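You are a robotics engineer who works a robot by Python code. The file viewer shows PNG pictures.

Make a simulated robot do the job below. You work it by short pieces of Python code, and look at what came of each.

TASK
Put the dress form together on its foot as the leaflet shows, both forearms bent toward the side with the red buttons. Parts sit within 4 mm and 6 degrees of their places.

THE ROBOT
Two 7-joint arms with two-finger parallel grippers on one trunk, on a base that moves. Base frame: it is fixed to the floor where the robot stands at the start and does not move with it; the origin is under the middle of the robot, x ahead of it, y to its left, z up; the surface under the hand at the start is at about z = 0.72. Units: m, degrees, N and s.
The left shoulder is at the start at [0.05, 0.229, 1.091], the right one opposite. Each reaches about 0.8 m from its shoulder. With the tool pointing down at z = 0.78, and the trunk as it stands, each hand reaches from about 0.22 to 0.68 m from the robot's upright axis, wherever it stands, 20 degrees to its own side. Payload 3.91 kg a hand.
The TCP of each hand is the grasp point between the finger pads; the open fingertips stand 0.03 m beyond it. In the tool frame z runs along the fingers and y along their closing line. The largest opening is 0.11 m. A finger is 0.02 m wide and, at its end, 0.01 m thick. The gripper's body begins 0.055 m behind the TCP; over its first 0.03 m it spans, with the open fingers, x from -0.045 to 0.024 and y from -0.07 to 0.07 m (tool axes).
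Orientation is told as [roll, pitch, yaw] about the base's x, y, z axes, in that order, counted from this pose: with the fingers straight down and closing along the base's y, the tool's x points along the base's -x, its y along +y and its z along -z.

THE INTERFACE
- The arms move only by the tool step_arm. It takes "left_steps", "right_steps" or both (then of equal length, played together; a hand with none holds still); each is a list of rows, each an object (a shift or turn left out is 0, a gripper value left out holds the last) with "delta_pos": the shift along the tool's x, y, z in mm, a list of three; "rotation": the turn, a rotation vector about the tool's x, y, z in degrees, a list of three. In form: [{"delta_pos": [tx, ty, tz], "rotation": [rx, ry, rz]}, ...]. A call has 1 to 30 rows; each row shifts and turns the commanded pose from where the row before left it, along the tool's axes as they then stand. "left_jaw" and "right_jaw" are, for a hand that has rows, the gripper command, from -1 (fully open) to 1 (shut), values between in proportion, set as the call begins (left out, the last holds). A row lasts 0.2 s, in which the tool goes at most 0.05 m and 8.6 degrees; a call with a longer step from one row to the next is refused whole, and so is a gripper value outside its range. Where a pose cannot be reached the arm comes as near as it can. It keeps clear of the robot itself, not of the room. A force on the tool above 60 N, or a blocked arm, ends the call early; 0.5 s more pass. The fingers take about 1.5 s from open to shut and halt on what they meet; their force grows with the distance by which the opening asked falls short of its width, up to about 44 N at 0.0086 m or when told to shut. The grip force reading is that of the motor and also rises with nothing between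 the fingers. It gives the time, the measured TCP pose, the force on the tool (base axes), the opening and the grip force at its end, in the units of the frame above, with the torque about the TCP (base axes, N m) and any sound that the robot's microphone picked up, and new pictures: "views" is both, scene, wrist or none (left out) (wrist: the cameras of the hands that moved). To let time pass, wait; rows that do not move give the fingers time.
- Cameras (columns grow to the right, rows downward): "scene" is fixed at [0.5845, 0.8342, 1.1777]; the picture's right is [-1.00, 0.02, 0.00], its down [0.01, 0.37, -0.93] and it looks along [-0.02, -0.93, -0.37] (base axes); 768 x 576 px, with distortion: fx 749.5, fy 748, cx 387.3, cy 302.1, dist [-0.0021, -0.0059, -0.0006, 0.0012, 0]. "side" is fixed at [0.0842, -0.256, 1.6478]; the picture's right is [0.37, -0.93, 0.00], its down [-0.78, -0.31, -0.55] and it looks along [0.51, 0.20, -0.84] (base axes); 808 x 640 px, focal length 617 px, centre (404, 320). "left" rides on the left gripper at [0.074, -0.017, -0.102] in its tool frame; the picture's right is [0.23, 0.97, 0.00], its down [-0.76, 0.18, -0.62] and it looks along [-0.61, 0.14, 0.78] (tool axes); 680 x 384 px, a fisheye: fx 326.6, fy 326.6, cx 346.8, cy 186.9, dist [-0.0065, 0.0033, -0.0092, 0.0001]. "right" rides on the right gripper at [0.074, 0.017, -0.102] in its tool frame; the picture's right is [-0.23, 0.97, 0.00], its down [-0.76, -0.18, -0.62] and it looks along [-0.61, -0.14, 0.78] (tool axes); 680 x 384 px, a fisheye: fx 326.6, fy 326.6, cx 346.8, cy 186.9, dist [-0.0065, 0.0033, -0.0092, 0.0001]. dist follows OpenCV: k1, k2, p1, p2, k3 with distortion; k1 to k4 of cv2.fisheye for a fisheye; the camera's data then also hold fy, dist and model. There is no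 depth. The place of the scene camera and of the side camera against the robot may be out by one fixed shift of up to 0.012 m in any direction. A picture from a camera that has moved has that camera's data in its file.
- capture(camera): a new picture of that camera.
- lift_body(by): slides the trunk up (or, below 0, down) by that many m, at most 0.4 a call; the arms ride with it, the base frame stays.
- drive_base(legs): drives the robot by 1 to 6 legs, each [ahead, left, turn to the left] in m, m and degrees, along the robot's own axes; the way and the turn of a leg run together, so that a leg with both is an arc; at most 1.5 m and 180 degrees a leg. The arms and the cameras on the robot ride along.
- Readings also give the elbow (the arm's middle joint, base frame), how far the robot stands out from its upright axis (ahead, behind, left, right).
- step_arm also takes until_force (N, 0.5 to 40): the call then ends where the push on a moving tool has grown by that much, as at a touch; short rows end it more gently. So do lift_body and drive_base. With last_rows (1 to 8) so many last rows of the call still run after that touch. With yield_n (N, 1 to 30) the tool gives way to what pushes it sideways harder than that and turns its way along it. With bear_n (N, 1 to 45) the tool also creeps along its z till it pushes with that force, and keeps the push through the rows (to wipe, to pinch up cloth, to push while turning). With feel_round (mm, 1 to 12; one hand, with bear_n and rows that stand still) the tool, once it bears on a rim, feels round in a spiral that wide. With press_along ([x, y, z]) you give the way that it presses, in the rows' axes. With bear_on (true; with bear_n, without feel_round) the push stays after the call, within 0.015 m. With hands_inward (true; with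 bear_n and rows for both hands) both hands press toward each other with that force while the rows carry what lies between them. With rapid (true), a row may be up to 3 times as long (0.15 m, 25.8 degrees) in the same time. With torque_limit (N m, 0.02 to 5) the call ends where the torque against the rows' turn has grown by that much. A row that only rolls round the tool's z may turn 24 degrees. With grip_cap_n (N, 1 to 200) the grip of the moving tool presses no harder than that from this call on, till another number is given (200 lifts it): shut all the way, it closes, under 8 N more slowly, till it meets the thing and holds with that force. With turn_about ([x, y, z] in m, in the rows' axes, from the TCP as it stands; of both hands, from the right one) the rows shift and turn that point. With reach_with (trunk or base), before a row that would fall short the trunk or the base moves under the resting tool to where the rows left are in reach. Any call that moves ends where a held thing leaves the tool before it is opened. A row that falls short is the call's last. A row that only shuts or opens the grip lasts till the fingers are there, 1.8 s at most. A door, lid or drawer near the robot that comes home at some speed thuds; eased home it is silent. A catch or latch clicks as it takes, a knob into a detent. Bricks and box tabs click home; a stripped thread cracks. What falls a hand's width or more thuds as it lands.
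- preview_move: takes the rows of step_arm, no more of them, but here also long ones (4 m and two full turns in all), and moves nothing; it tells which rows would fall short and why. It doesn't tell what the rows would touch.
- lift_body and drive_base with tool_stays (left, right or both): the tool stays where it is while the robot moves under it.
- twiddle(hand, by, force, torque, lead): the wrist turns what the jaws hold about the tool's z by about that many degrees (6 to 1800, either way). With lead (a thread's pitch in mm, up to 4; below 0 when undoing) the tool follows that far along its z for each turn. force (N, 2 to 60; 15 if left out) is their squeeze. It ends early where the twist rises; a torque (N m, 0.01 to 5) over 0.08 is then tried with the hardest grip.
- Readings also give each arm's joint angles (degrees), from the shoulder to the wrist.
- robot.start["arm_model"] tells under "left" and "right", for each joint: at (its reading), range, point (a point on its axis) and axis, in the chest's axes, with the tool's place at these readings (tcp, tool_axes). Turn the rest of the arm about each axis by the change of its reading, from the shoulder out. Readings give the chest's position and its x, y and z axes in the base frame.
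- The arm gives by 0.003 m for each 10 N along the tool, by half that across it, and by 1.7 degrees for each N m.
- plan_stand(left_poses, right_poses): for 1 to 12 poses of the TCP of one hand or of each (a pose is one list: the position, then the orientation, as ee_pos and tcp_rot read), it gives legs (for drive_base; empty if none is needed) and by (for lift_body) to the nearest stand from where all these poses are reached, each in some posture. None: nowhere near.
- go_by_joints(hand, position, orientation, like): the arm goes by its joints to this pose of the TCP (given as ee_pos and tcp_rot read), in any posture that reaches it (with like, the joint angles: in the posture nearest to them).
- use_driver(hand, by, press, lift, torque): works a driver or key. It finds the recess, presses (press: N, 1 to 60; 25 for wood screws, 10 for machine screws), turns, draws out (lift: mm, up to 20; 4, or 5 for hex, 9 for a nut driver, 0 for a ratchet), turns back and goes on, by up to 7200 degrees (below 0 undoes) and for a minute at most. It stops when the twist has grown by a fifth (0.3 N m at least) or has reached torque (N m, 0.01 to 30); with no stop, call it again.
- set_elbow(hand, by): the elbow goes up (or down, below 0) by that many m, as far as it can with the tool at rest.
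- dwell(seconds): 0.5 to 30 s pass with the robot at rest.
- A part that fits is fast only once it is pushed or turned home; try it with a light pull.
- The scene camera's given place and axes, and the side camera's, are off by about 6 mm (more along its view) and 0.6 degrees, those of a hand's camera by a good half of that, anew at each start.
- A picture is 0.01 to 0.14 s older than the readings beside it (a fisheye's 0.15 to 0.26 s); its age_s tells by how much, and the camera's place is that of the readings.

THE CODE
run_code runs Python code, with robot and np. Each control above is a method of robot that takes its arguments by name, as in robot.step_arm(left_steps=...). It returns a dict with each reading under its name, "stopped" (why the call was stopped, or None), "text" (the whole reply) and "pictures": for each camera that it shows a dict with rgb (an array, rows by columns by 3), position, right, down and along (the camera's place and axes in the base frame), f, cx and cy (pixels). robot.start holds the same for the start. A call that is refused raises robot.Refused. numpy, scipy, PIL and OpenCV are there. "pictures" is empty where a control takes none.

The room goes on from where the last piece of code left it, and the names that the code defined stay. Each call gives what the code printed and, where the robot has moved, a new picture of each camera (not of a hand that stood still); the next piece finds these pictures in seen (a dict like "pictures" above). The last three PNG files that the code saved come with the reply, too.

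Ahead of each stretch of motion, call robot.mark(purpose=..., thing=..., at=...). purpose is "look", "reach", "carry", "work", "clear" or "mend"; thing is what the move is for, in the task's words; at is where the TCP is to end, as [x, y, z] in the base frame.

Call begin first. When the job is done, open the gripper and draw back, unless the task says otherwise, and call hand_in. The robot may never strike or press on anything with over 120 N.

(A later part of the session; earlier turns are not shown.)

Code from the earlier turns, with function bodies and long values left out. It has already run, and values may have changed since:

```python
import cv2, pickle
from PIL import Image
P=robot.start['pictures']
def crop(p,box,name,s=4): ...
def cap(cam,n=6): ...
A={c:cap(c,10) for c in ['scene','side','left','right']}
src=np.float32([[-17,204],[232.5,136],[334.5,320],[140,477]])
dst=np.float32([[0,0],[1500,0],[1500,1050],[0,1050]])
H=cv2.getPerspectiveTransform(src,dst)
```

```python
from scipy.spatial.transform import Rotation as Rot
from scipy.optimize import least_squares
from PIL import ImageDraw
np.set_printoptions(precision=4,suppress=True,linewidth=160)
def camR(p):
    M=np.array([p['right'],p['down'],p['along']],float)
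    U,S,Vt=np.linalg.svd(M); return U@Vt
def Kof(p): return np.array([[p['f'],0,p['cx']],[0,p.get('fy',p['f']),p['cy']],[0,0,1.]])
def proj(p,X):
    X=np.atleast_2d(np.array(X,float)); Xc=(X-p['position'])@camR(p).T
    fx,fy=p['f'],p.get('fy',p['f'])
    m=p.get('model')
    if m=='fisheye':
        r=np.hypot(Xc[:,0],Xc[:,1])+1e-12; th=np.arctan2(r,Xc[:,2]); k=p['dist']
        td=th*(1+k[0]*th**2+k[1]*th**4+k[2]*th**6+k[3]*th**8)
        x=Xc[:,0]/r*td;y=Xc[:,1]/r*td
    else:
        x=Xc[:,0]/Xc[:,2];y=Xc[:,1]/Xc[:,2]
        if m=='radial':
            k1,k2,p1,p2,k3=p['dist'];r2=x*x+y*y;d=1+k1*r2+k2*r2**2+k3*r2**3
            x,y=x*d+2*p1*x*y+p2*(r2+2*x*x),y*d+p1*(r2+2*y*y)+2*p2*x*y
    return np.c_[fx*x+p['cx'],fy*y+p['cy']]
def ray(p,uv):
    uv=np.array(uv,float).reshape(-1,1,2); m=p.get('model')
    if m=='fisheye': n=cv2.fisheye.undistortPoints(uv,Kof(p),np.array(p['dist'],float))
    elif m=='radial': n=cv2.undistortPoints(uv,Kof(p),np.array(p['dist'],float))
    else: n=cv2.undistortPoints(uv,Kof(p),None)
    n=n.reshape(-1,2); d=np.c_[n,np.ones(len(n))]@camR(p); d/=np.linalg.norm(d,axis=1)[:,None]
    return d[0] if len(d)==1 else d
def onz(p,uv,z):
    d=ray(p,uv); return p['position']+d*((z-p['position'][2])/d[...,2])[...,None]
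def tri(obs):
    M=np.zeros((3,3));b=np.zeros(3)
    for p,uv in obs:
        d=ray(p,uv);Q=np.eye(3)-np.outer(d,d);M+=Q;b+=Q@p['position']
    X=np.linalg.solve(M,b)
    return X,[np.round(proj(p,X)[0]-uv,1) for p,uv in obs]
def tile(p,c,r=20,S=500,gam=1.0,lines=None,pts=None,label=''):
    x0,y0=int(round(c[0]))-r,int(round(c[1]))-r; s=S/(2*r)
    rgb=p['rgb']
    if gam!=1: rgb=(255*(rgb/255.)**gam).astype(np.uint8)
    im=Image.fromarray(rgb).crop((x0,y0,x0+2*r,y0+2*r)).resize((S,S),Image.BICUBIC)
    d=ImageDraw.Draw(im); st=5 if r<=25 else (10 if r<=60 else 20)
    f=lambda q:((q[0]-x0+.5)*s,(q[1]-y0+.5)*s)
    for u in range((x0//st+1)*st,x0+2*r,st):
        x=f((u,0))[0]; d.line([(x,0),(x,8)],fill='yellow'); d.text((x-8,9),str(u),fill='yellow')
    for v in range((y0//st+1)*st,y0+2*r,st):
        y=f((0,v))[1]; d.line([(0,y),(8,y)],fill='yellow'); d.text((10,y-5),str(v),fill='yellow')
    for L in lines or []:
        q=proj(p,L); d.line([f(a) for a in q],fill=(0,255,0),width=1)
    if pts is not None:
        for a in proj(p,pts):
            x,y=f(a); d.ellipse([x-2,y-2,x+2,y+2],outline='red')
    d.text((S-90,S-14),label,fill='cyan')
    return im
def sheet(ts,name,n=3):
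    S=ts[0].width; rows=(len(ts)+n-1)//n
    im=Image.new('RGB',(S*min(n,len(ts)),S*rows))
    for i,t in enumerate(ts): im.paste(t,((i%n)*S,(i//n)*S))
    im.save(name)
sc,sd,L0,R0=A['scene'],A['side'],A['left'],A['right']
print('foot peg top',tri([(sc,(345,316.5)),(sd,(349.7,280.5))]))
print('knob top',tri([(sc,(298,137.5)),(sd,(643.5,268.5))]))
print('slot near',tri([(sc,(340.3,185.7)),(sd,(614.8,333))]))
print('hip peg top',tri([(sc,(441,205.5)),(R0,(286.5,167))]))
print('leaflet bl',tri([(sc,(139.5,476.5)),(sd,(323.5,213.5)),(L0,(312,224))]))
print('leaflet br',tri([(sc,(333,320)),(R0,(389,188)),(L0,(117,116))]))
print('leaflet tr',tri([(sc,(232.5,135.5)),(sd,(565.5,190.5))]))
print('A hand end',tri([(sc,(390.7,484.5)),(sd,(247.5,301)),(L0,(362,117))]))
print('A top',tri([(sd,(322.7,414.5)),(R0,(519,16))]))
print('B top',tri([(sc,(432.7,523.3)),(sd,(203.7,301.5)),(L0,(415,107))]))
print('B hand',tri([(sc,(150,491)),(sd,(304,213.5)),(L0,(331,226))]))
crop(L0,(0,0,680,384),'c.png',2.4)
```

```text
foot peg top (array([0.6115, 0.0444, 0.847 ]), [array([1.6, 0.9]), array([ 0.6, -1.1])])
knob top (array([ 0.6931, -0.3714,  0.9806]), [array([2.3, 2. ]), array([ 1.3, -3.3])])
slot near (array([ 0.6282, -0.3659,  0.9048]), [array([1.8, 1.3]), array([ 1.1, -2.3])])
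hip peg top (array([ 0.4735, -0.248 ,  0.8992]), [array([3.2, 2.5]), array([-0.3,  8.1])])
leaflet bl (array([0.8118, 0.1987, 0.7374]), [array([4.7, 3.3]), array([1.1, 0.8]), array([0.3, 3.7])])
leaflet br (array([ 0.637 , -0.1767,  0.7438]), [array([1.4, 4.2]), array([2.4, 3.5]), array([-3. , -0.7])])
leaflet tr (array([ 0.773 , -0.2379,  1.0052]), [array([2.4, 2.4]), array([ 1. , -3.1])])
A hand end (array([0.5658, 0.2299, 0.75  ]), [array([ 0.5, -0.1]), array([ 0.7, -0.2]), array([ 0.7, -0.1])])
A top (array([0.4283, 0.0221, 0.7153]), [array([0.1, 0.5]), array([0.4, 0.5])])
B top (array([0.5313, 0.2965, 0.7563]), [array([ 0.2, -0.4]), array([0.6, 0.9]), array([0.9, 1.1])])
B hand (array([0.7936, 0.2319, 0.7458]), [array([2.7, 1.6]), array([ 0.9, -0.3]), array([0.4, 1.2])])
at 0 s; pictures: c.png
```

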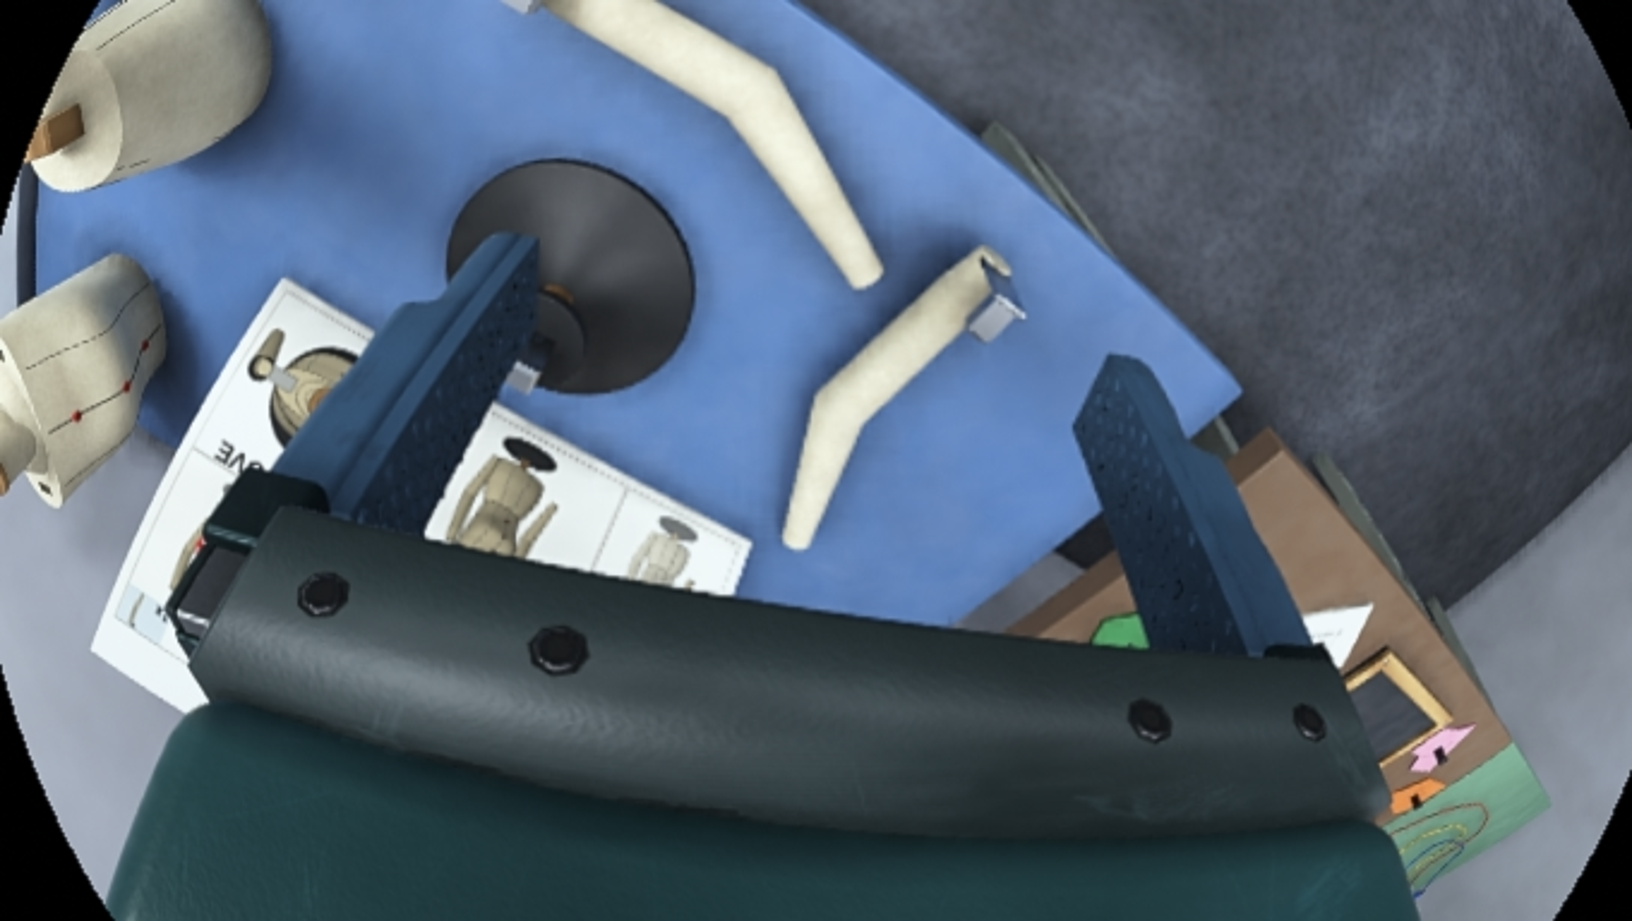

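```python
R00=np.diag([-1.,1,-1])
def Rof(rpy): return Rot.from_euler('xyz',rpy,degrees=True).as_matrix()@R00
def rpyof(R): return Rot.from_matrix(R@R00.T).as_euler('xyz',degrees=True)
st=robot.start
def pose(r,h): return np.array(r[h+'_ee_pos'],float),Rof(r[h+'_tcp_rot'])
for h in ['left','right']:
    t,R=pose(st,h); p=A[h]
    print(h,R.T@(p['position']-t),'\n',camR(p)@R, p['position'], P[h]['position'])
r=robot.capture(camera='left'); print(r['text'])
def box(c,R,hx,hy,z0,z1):
    c=np.array(c,float)
    f=lambda x,y,z:c+R@np.array([x,y,z])
    cs=[(-hx,-hy),(hx,-hy),(hx,hy),(-hx,hy)]
    Ls=[[f(x,y,z) for x,y in cs+cs[:1]] for z in (z0,z1)]
    Ls+=[[f(x,y,z0),f(x,y,z1)] for x,y in cs]
    return Ls
def fingers(t,R,w):
    return box(t+R[:,1]*(w/2+.005),R,.01,.005,-.03,.03)+box(t-R[:,1]*(w/2+.005),R,.01,.005,-.03,.03)
FL=fingers(*pose(st,'left'),.11);FR=fingers(*pose(st,'right'),.11)
sheet([tile(sc,(525,135),60,700,.6,FL+FR),tile(sd,(180,235),60,700,.6,FL),tile(sd,(450,385),70,700,.6,FR),tile(sc,(525,135),60,700,.6)],'a.png',2)
sheet([tile(L0,(195,145),60,700,.6,FL),tile(L0,(480,195),60,700,.6,FL),tile(R0,(215,195),60,700,.6,FR),tile(R0,(500,145),60,700,.6,FR)],'b.png',2)
```

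```text
left [ 0.0723 -0.0186 -0.1022] 
 [[ 0.2274  0.9738 -0.0015]
 [-0.7616  0.1768 -0.6235]
 [-0.6069  0.1429  0.7819]] [0.3729 0.161  1.1622] [0.3729 0.161  1.1622]
right [ 0.0744  0.0165 -0.1014] 
 [[-0.2245  0.9745  0.0019]
 [-0.762  -0.1744 -0.6236]
 [-0.6074 -0.1415  0.7817]] [ 0.3455 -0.1723  1.0911] [ 0.3455 -0.1723  1.0911]
taken
at 0 s; pictures: a.png, b.png
```

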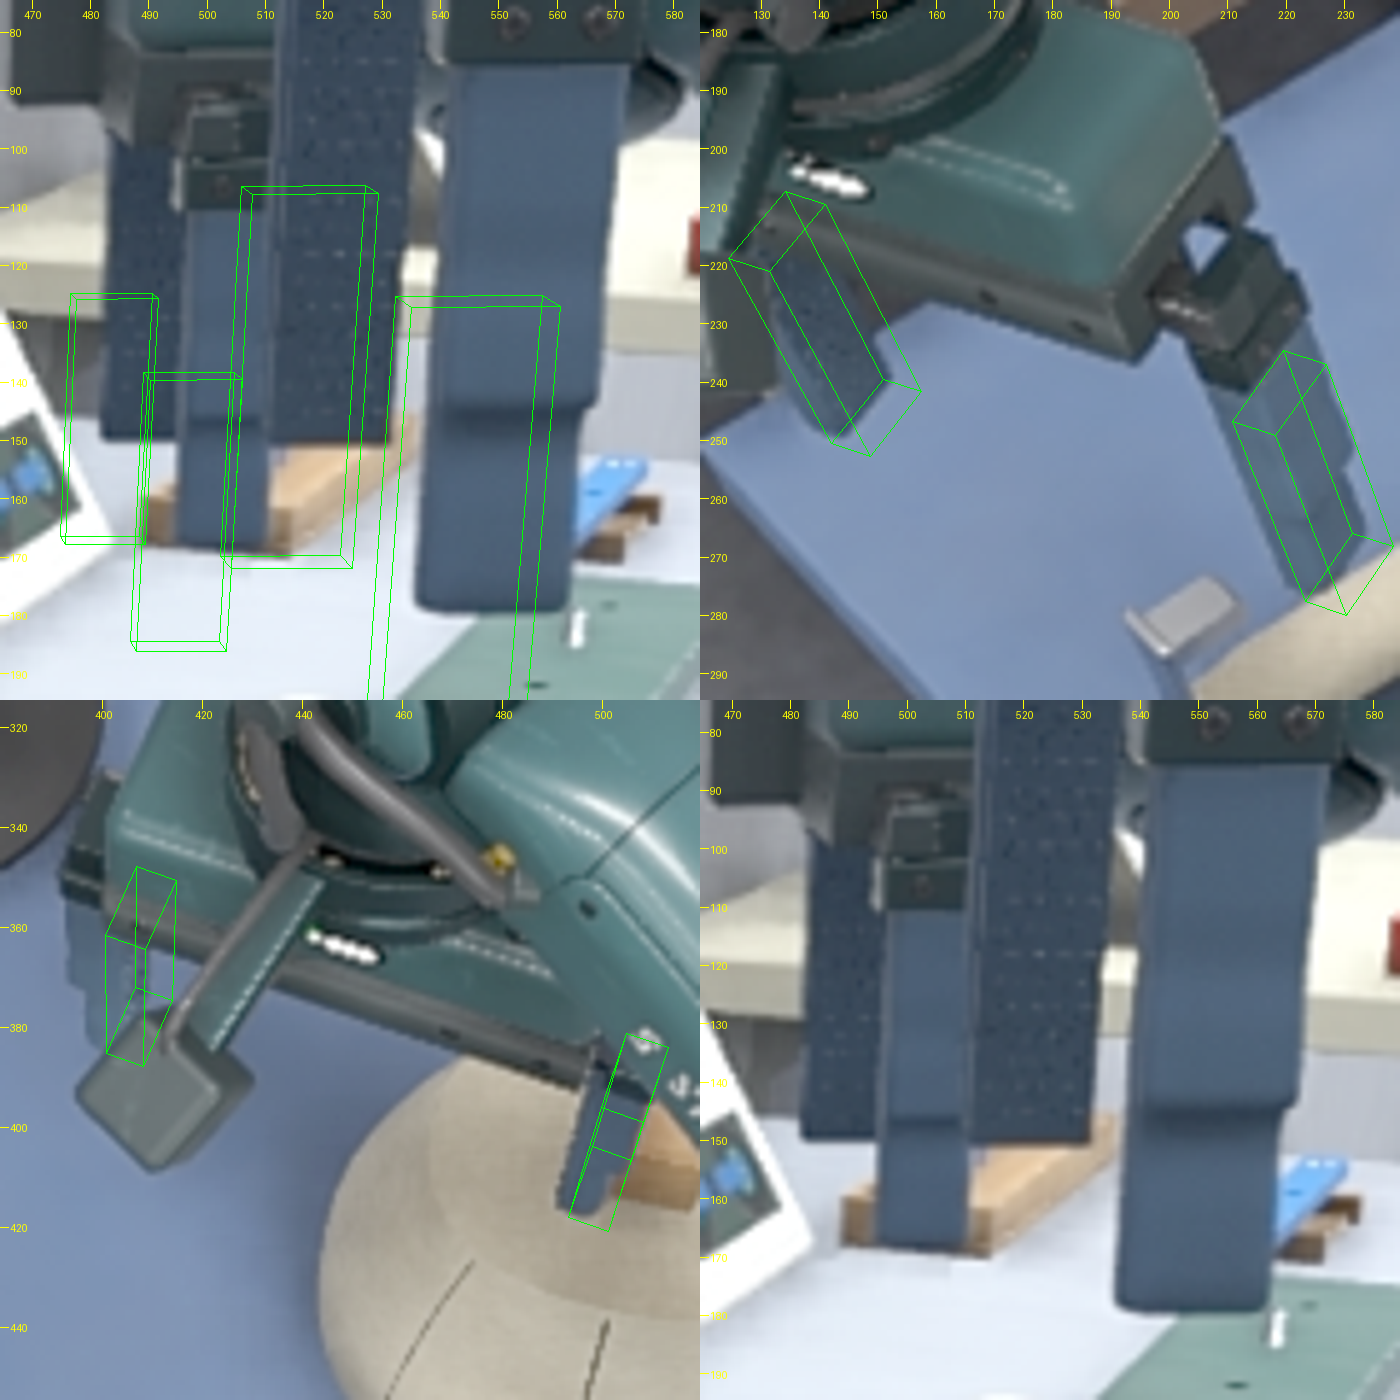

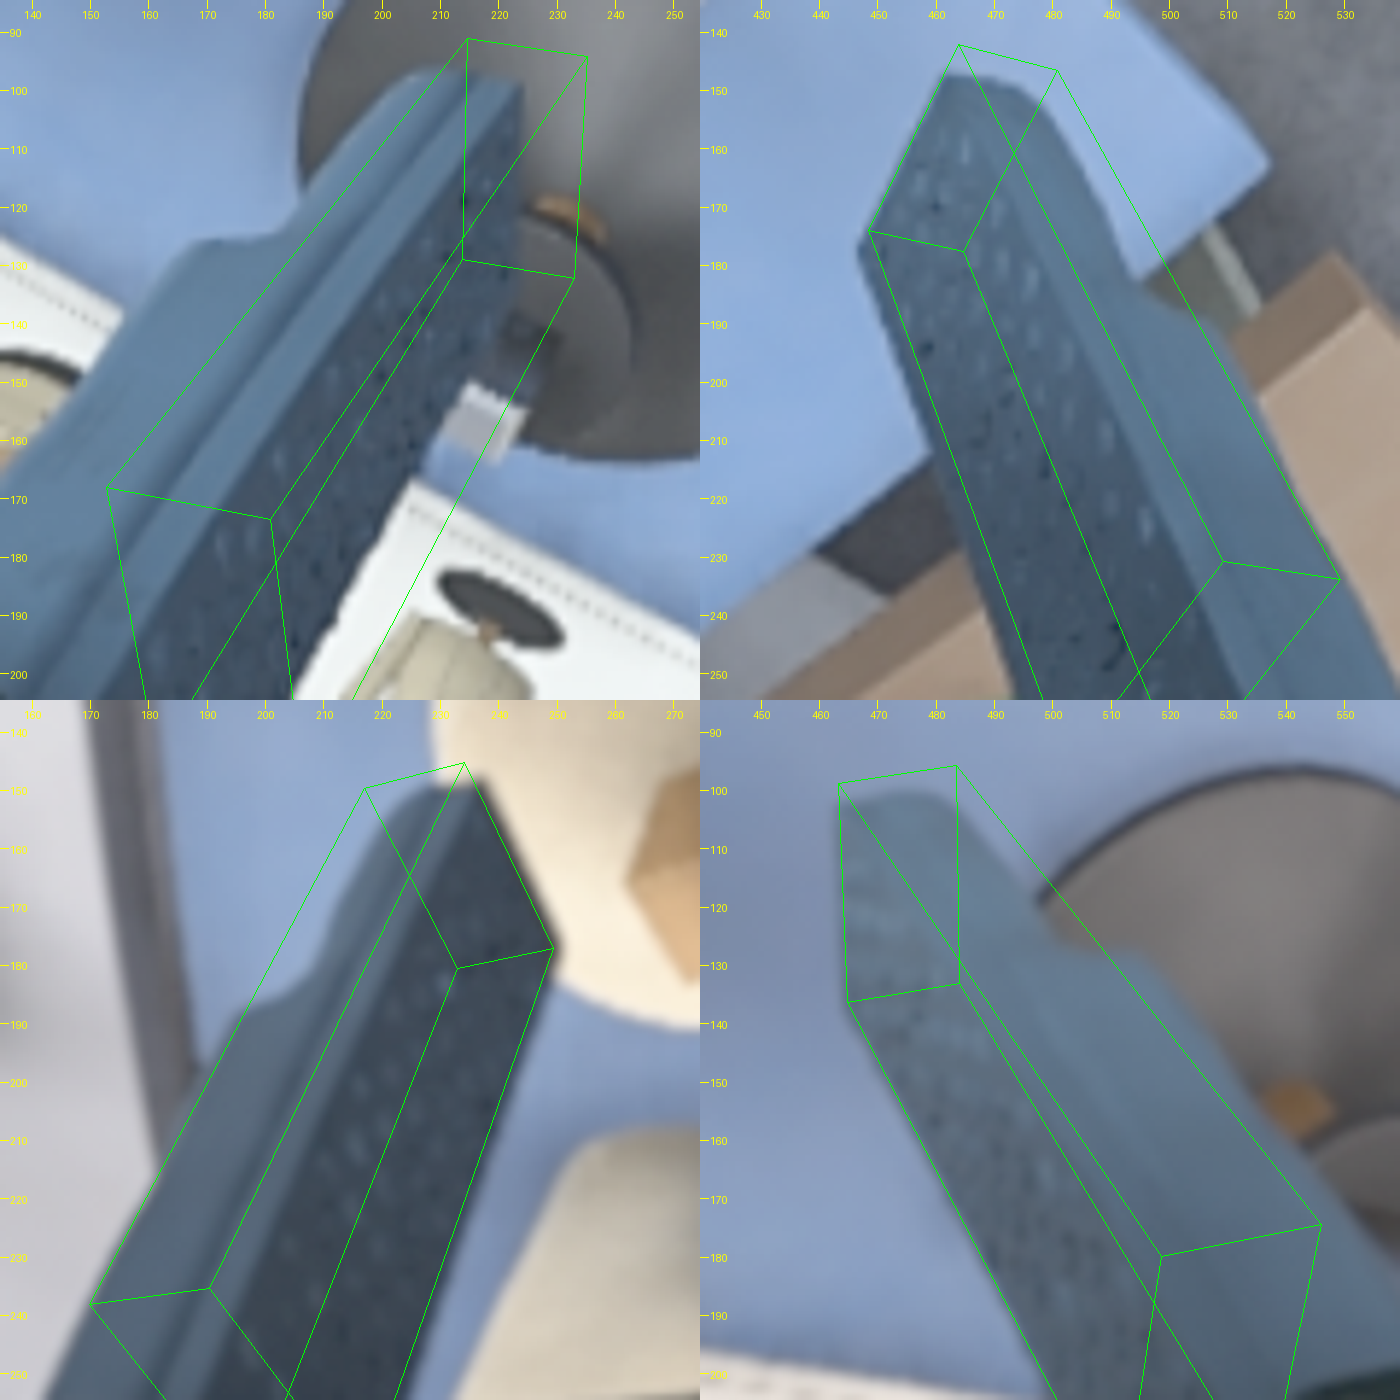

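```python
sheet([tile(sc,(295,227),22,500,.8,label='sc buttons'),tile(sd,(580,304),22,500,.8,label='sd buttons'),tile(L0,(45,160),22,500,.8,label='L buttons'),
 tile(sc,(340,186),15,500,.8,label='sc slot'),tile(sd,(615,333),15,500,.8,label='sd slot'),tile(L0,(18,203),15,500,.8,label='L farslot'),
 tile(sc,(262,186),15,500,.8,label='sc farslot'),tile(sc,(298,148),18,500,.8,label='sc knob'),tile(sd,(640,276),22,500,.8,label='sd knob')],'a.png')
sheet([tile(sc,(140,470),15,500,label='sc bl'),tile(sd,(326,213),15,500,label='sd bl'),tile(L0,(308,226),15,500,label='L bl'),
 tile(sc,(328,320),15,500,label='sc br'),tile(R0,(392,192),15,500,label='R br'),tile(L0,(119,120),15,500,label='L br'),
 tile(sc,(232,140),15,500,label='sc tr'),tile(sd,(561,191),15,500,label='sd tr'),tile(sd,(128,252),15,500,.7,label='sd tablecorner')],'b.png')
sheet([tile(sc,(345,330),22,500,.7,label='sc peg'),tile(sd,(350,288),22,500,.6,label='sd peg'),tile(L0,(222,148),22,500,.6,label='L peg'),
 tile(sc,(418,483),25,500,.8,label='sc B'),tile(sd,(204,288),22,500,.8,label='sd B'),tile(L0,(415,124),22,500,.8,label='L B'),
 tile(sc,(512,346),22,500,.8,label='sc A'),tile(sd,(316,402),22,500,.8,label='sd A'),tile(R0,(538,25),28,500,1,label='R A')],'c.png')
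```

```text
at 0 s; pictures: a.png, b.png, c.png
```

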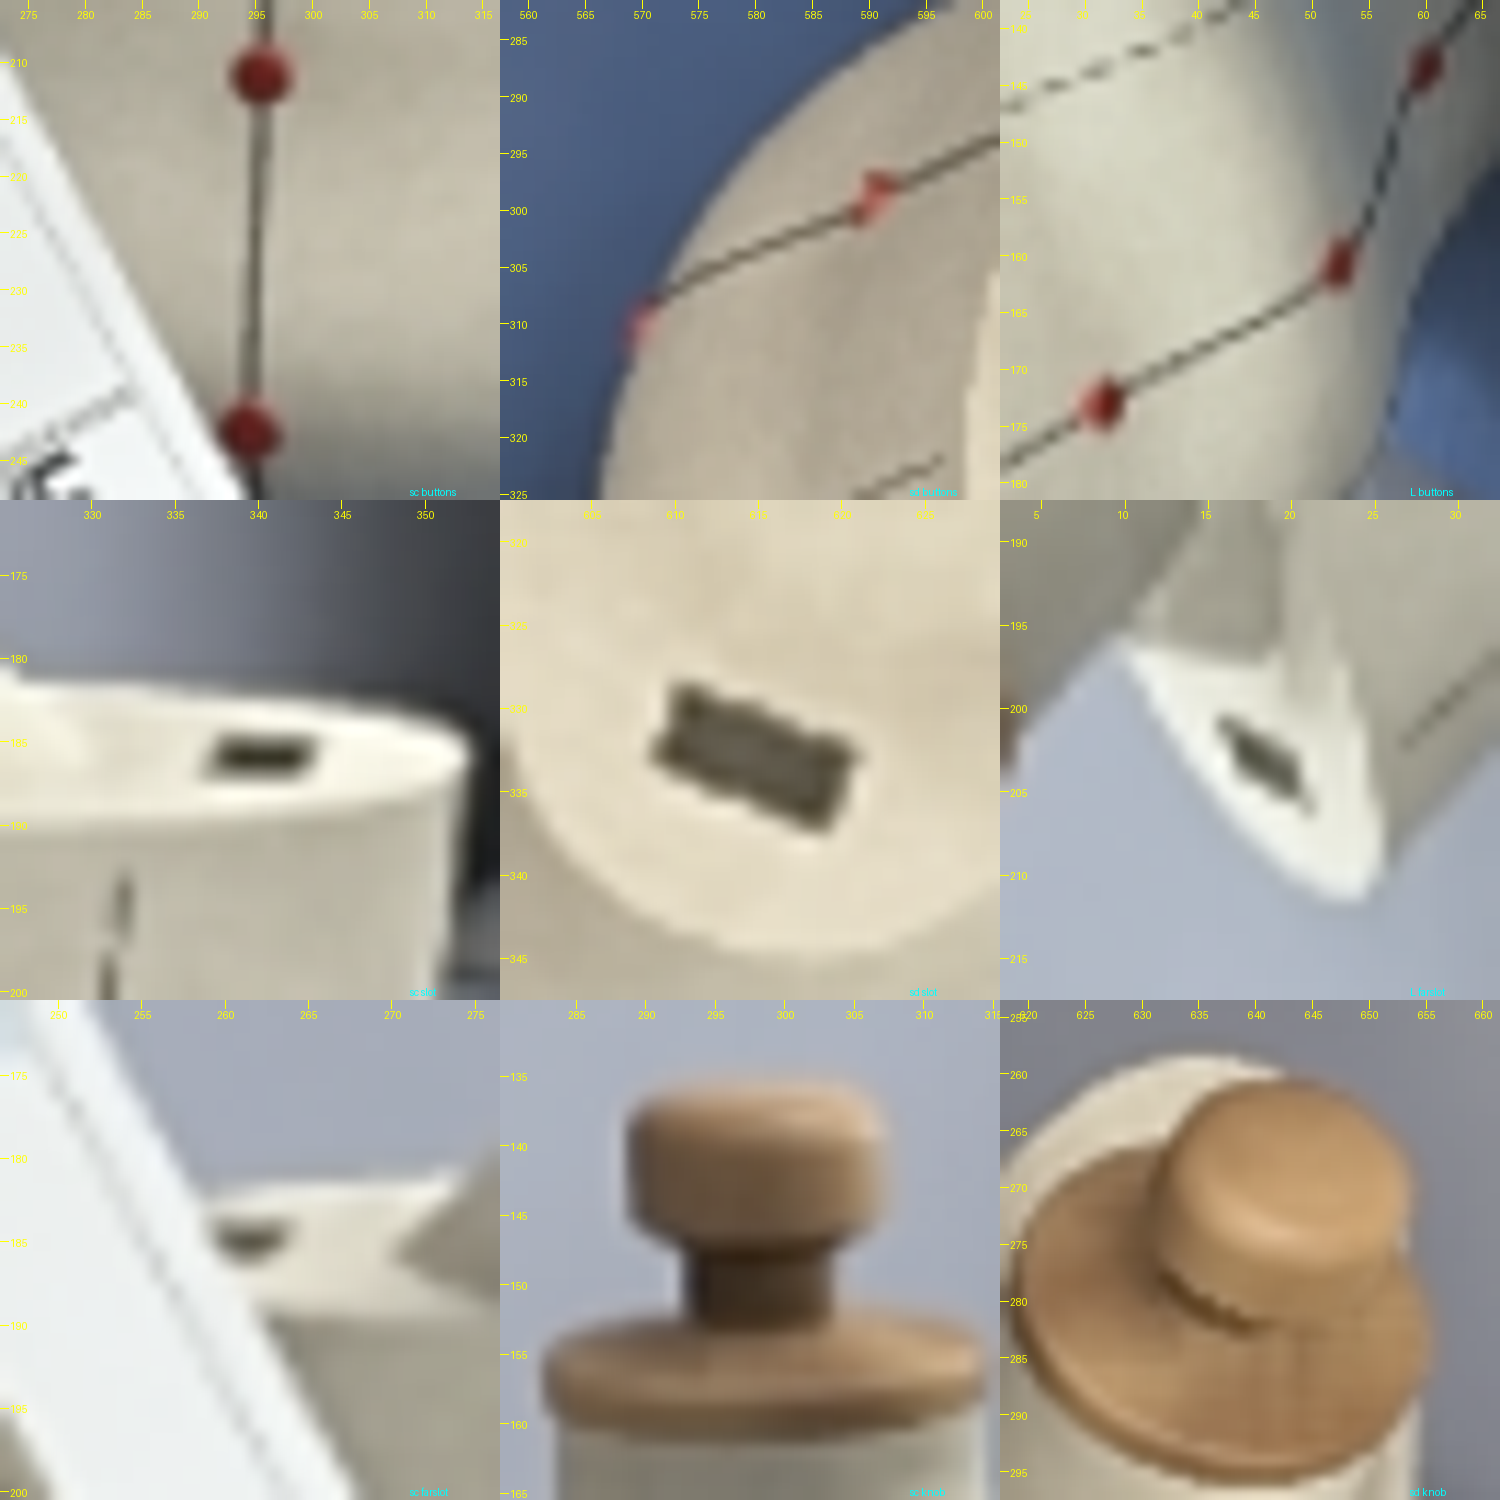

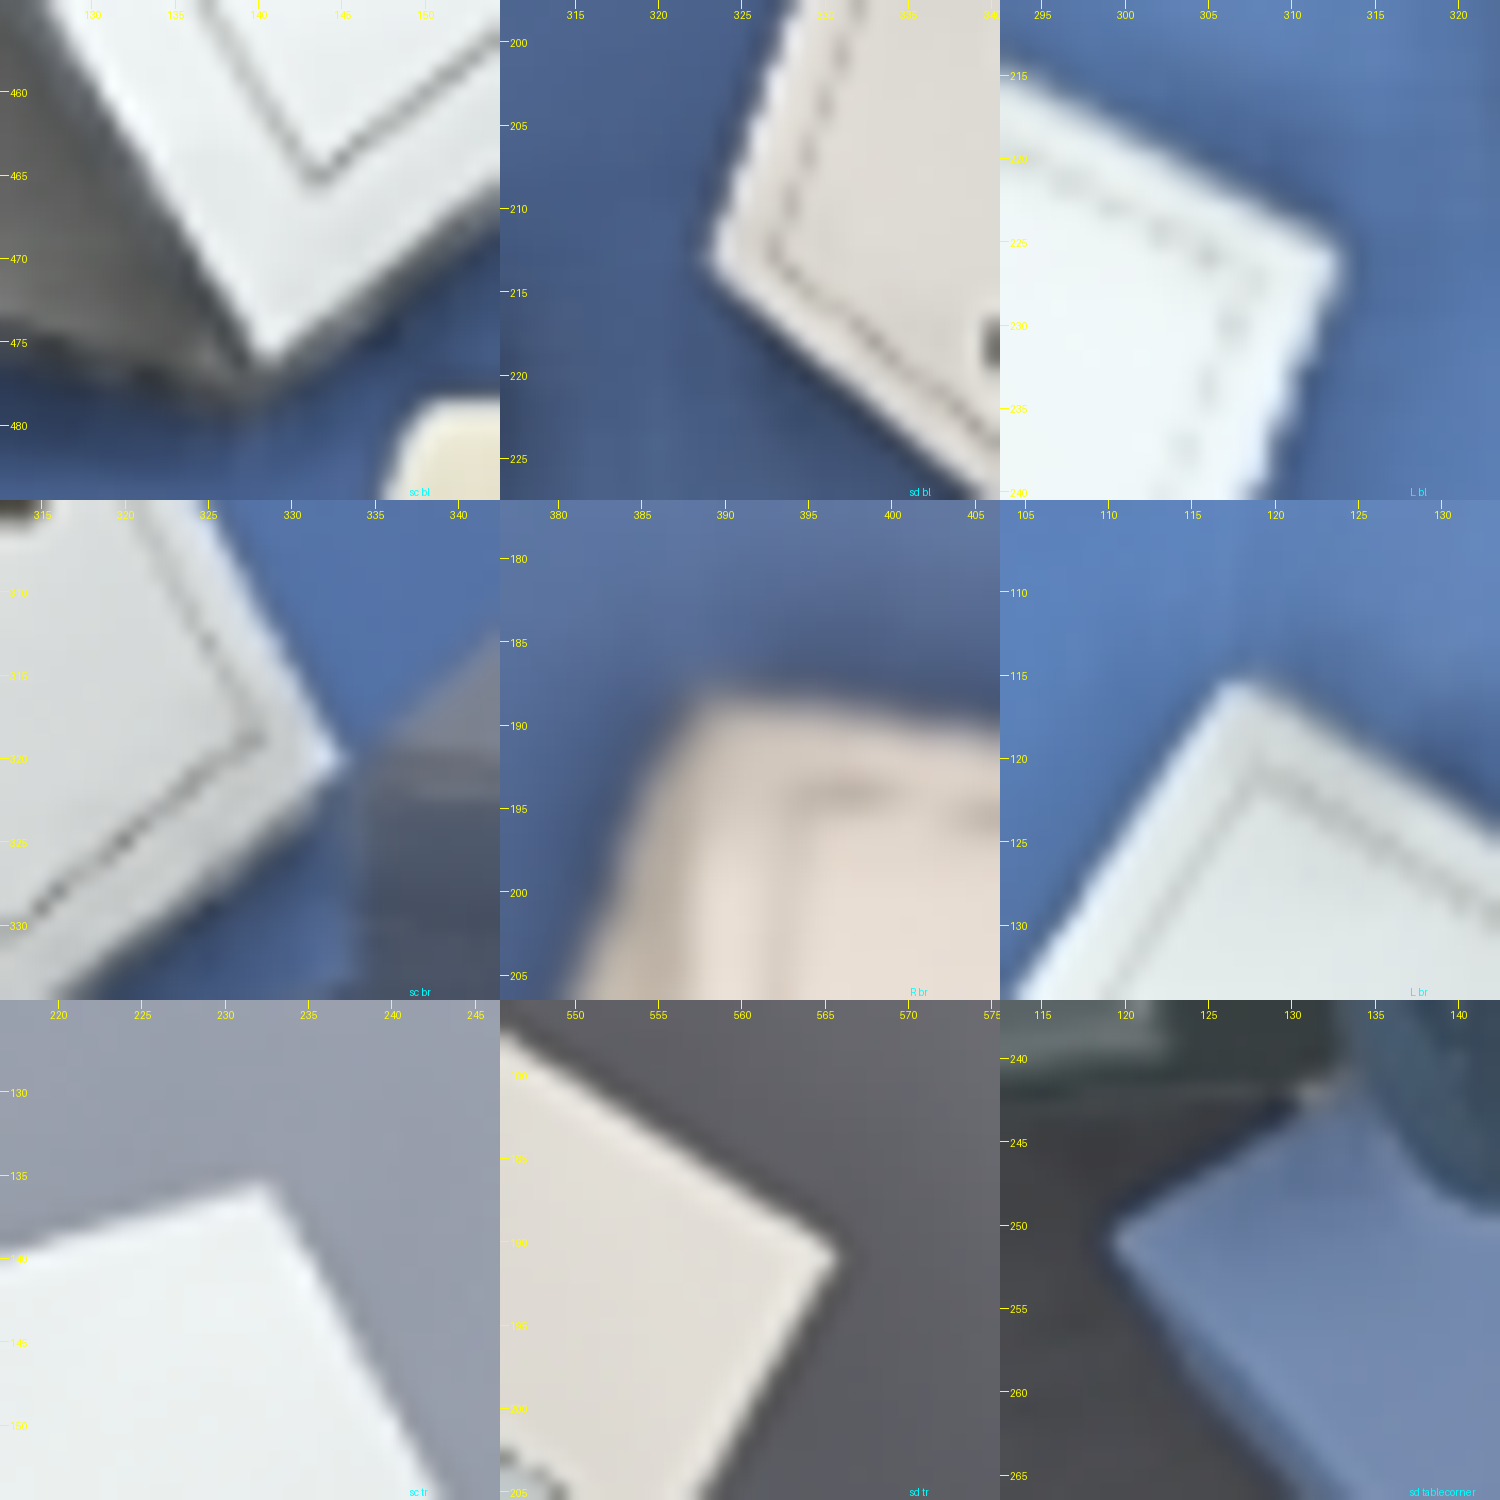

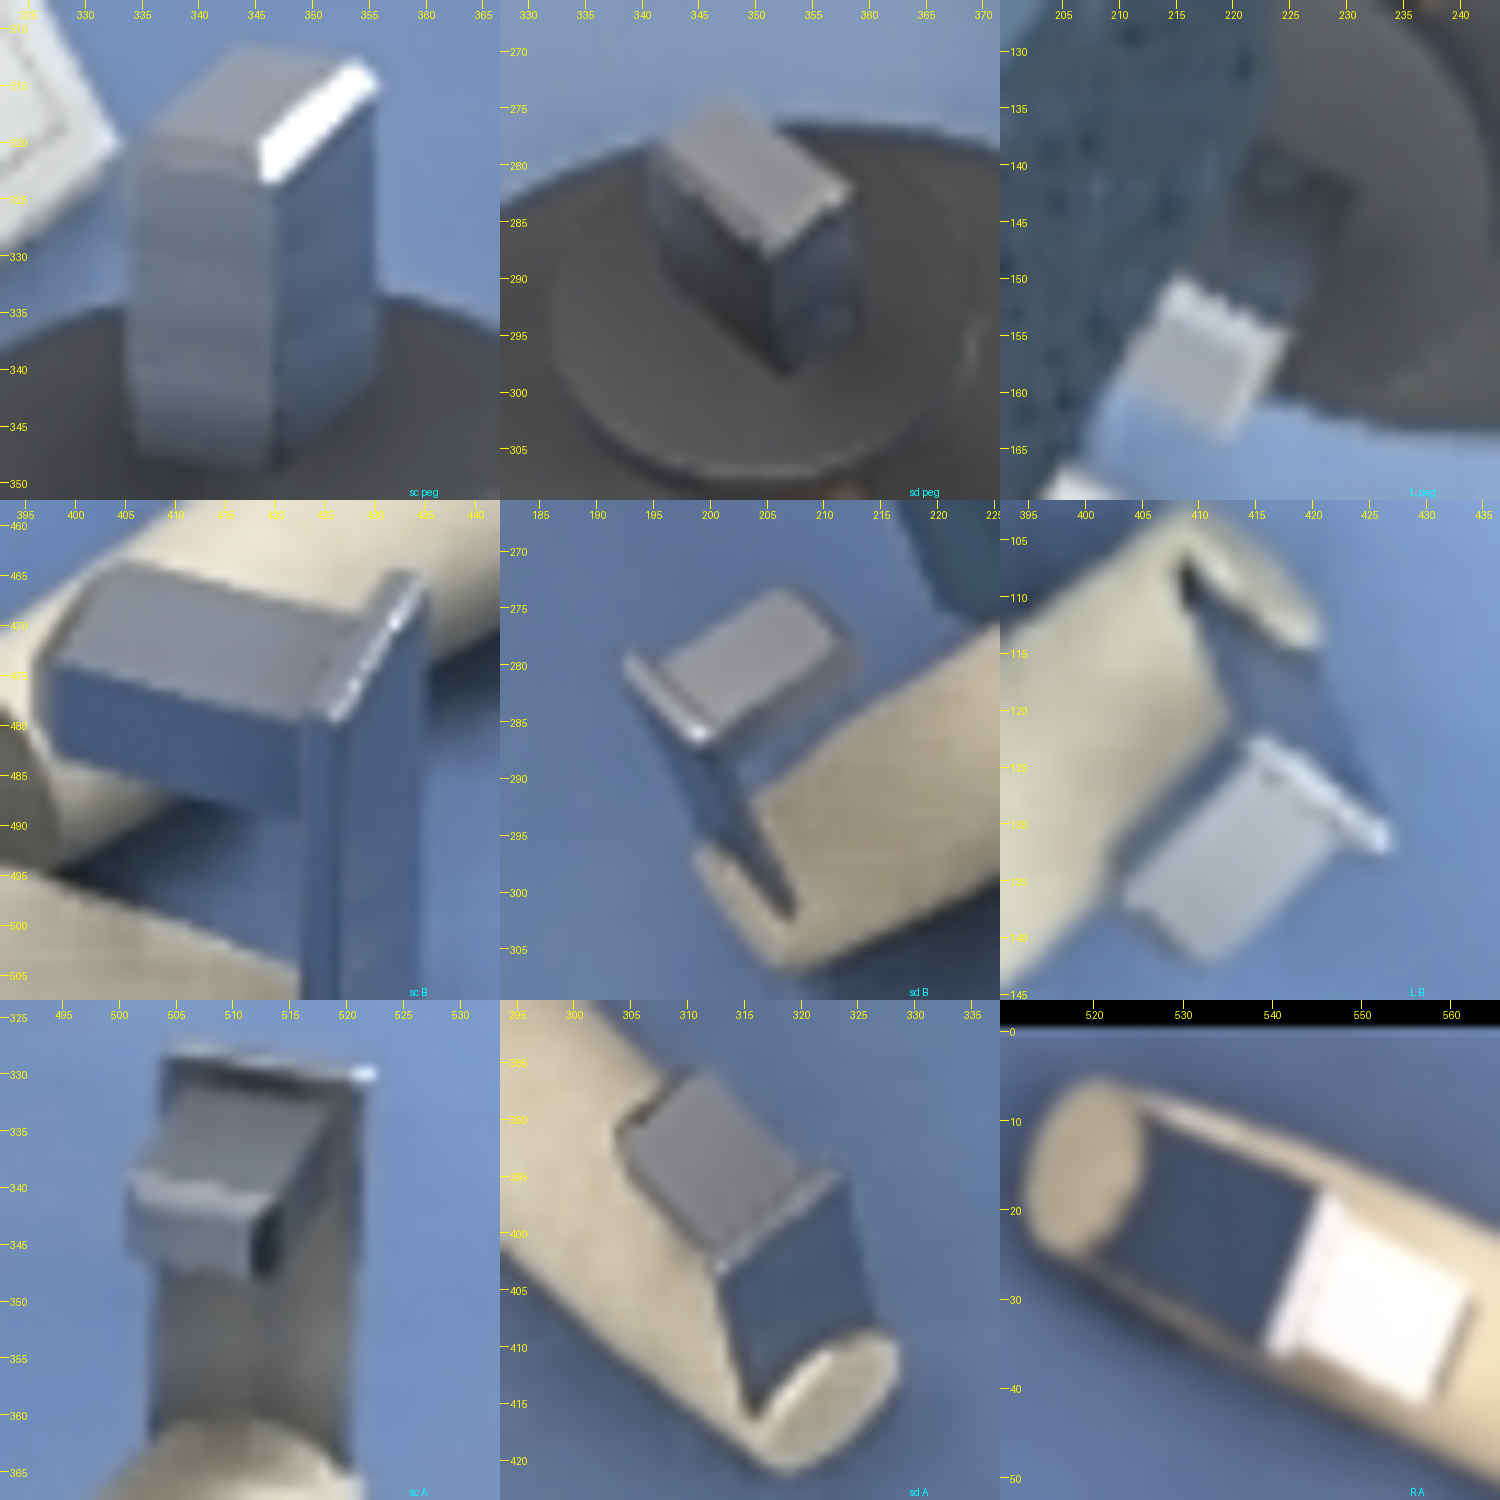

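```python
sheet([tile(sc,(441,216),20,500,.7,label='sc hip peg'),tile(R0,(287,160),30,500,.9,label='R hip peg'),tile(L0,(24,55),20,500,.7,label='L hip peg'),
 tile(sc,(432,141),20,500,1.3,label='sc cones'),tile(R0,(48,235),35,500,1.3,label='R cones'),tile(sd,(745,456),20,500,1.3,label='sd cone'),
 tile(sc,(510,204),20,500,1.3,label='sc spools'),tile(R0,(38,90),30,500,1.3,label='R spools'),tile(sd,(703,616),20,500,1.3,label='sd spool')],'a.png')
sheet([tile(sd,(143,208),15,500,.7,label='sd L led'),tile(sd,(177,228),15,500,.5,label='sd L screws'),tile(sd,(448,364),15,500,.7,label='sd R led'),
 tile(sd,(476,385),20,500,.5,label='sd R screws'),tile(sd,(505,408),20,500,.6,label='sd R fing'),tile(L0,(512,163),15,500,.7,label='L table corner'),
 tile(sc,(548,72),25,500,.5,label='sc L'),tile(sc,(503,100),20,500,.5,label='sc R'),tile(L0,(42,268),15,500,1,label='L tr')],'b.png')
sheet([tile(L0,c,16,350,.5,label='L') for c in [(134,247),(232,271),(479,300),(545,301)]]+[tile(R0,c,16,350,.5,label='R') for c in [(164,287),(228,285),(447,256),(537,237)]]+[tile(R0,(359,375),16,350,.8)],'c.png',4)
```

```text
at 0 s; pictures: a.png, b.png, c.png
```

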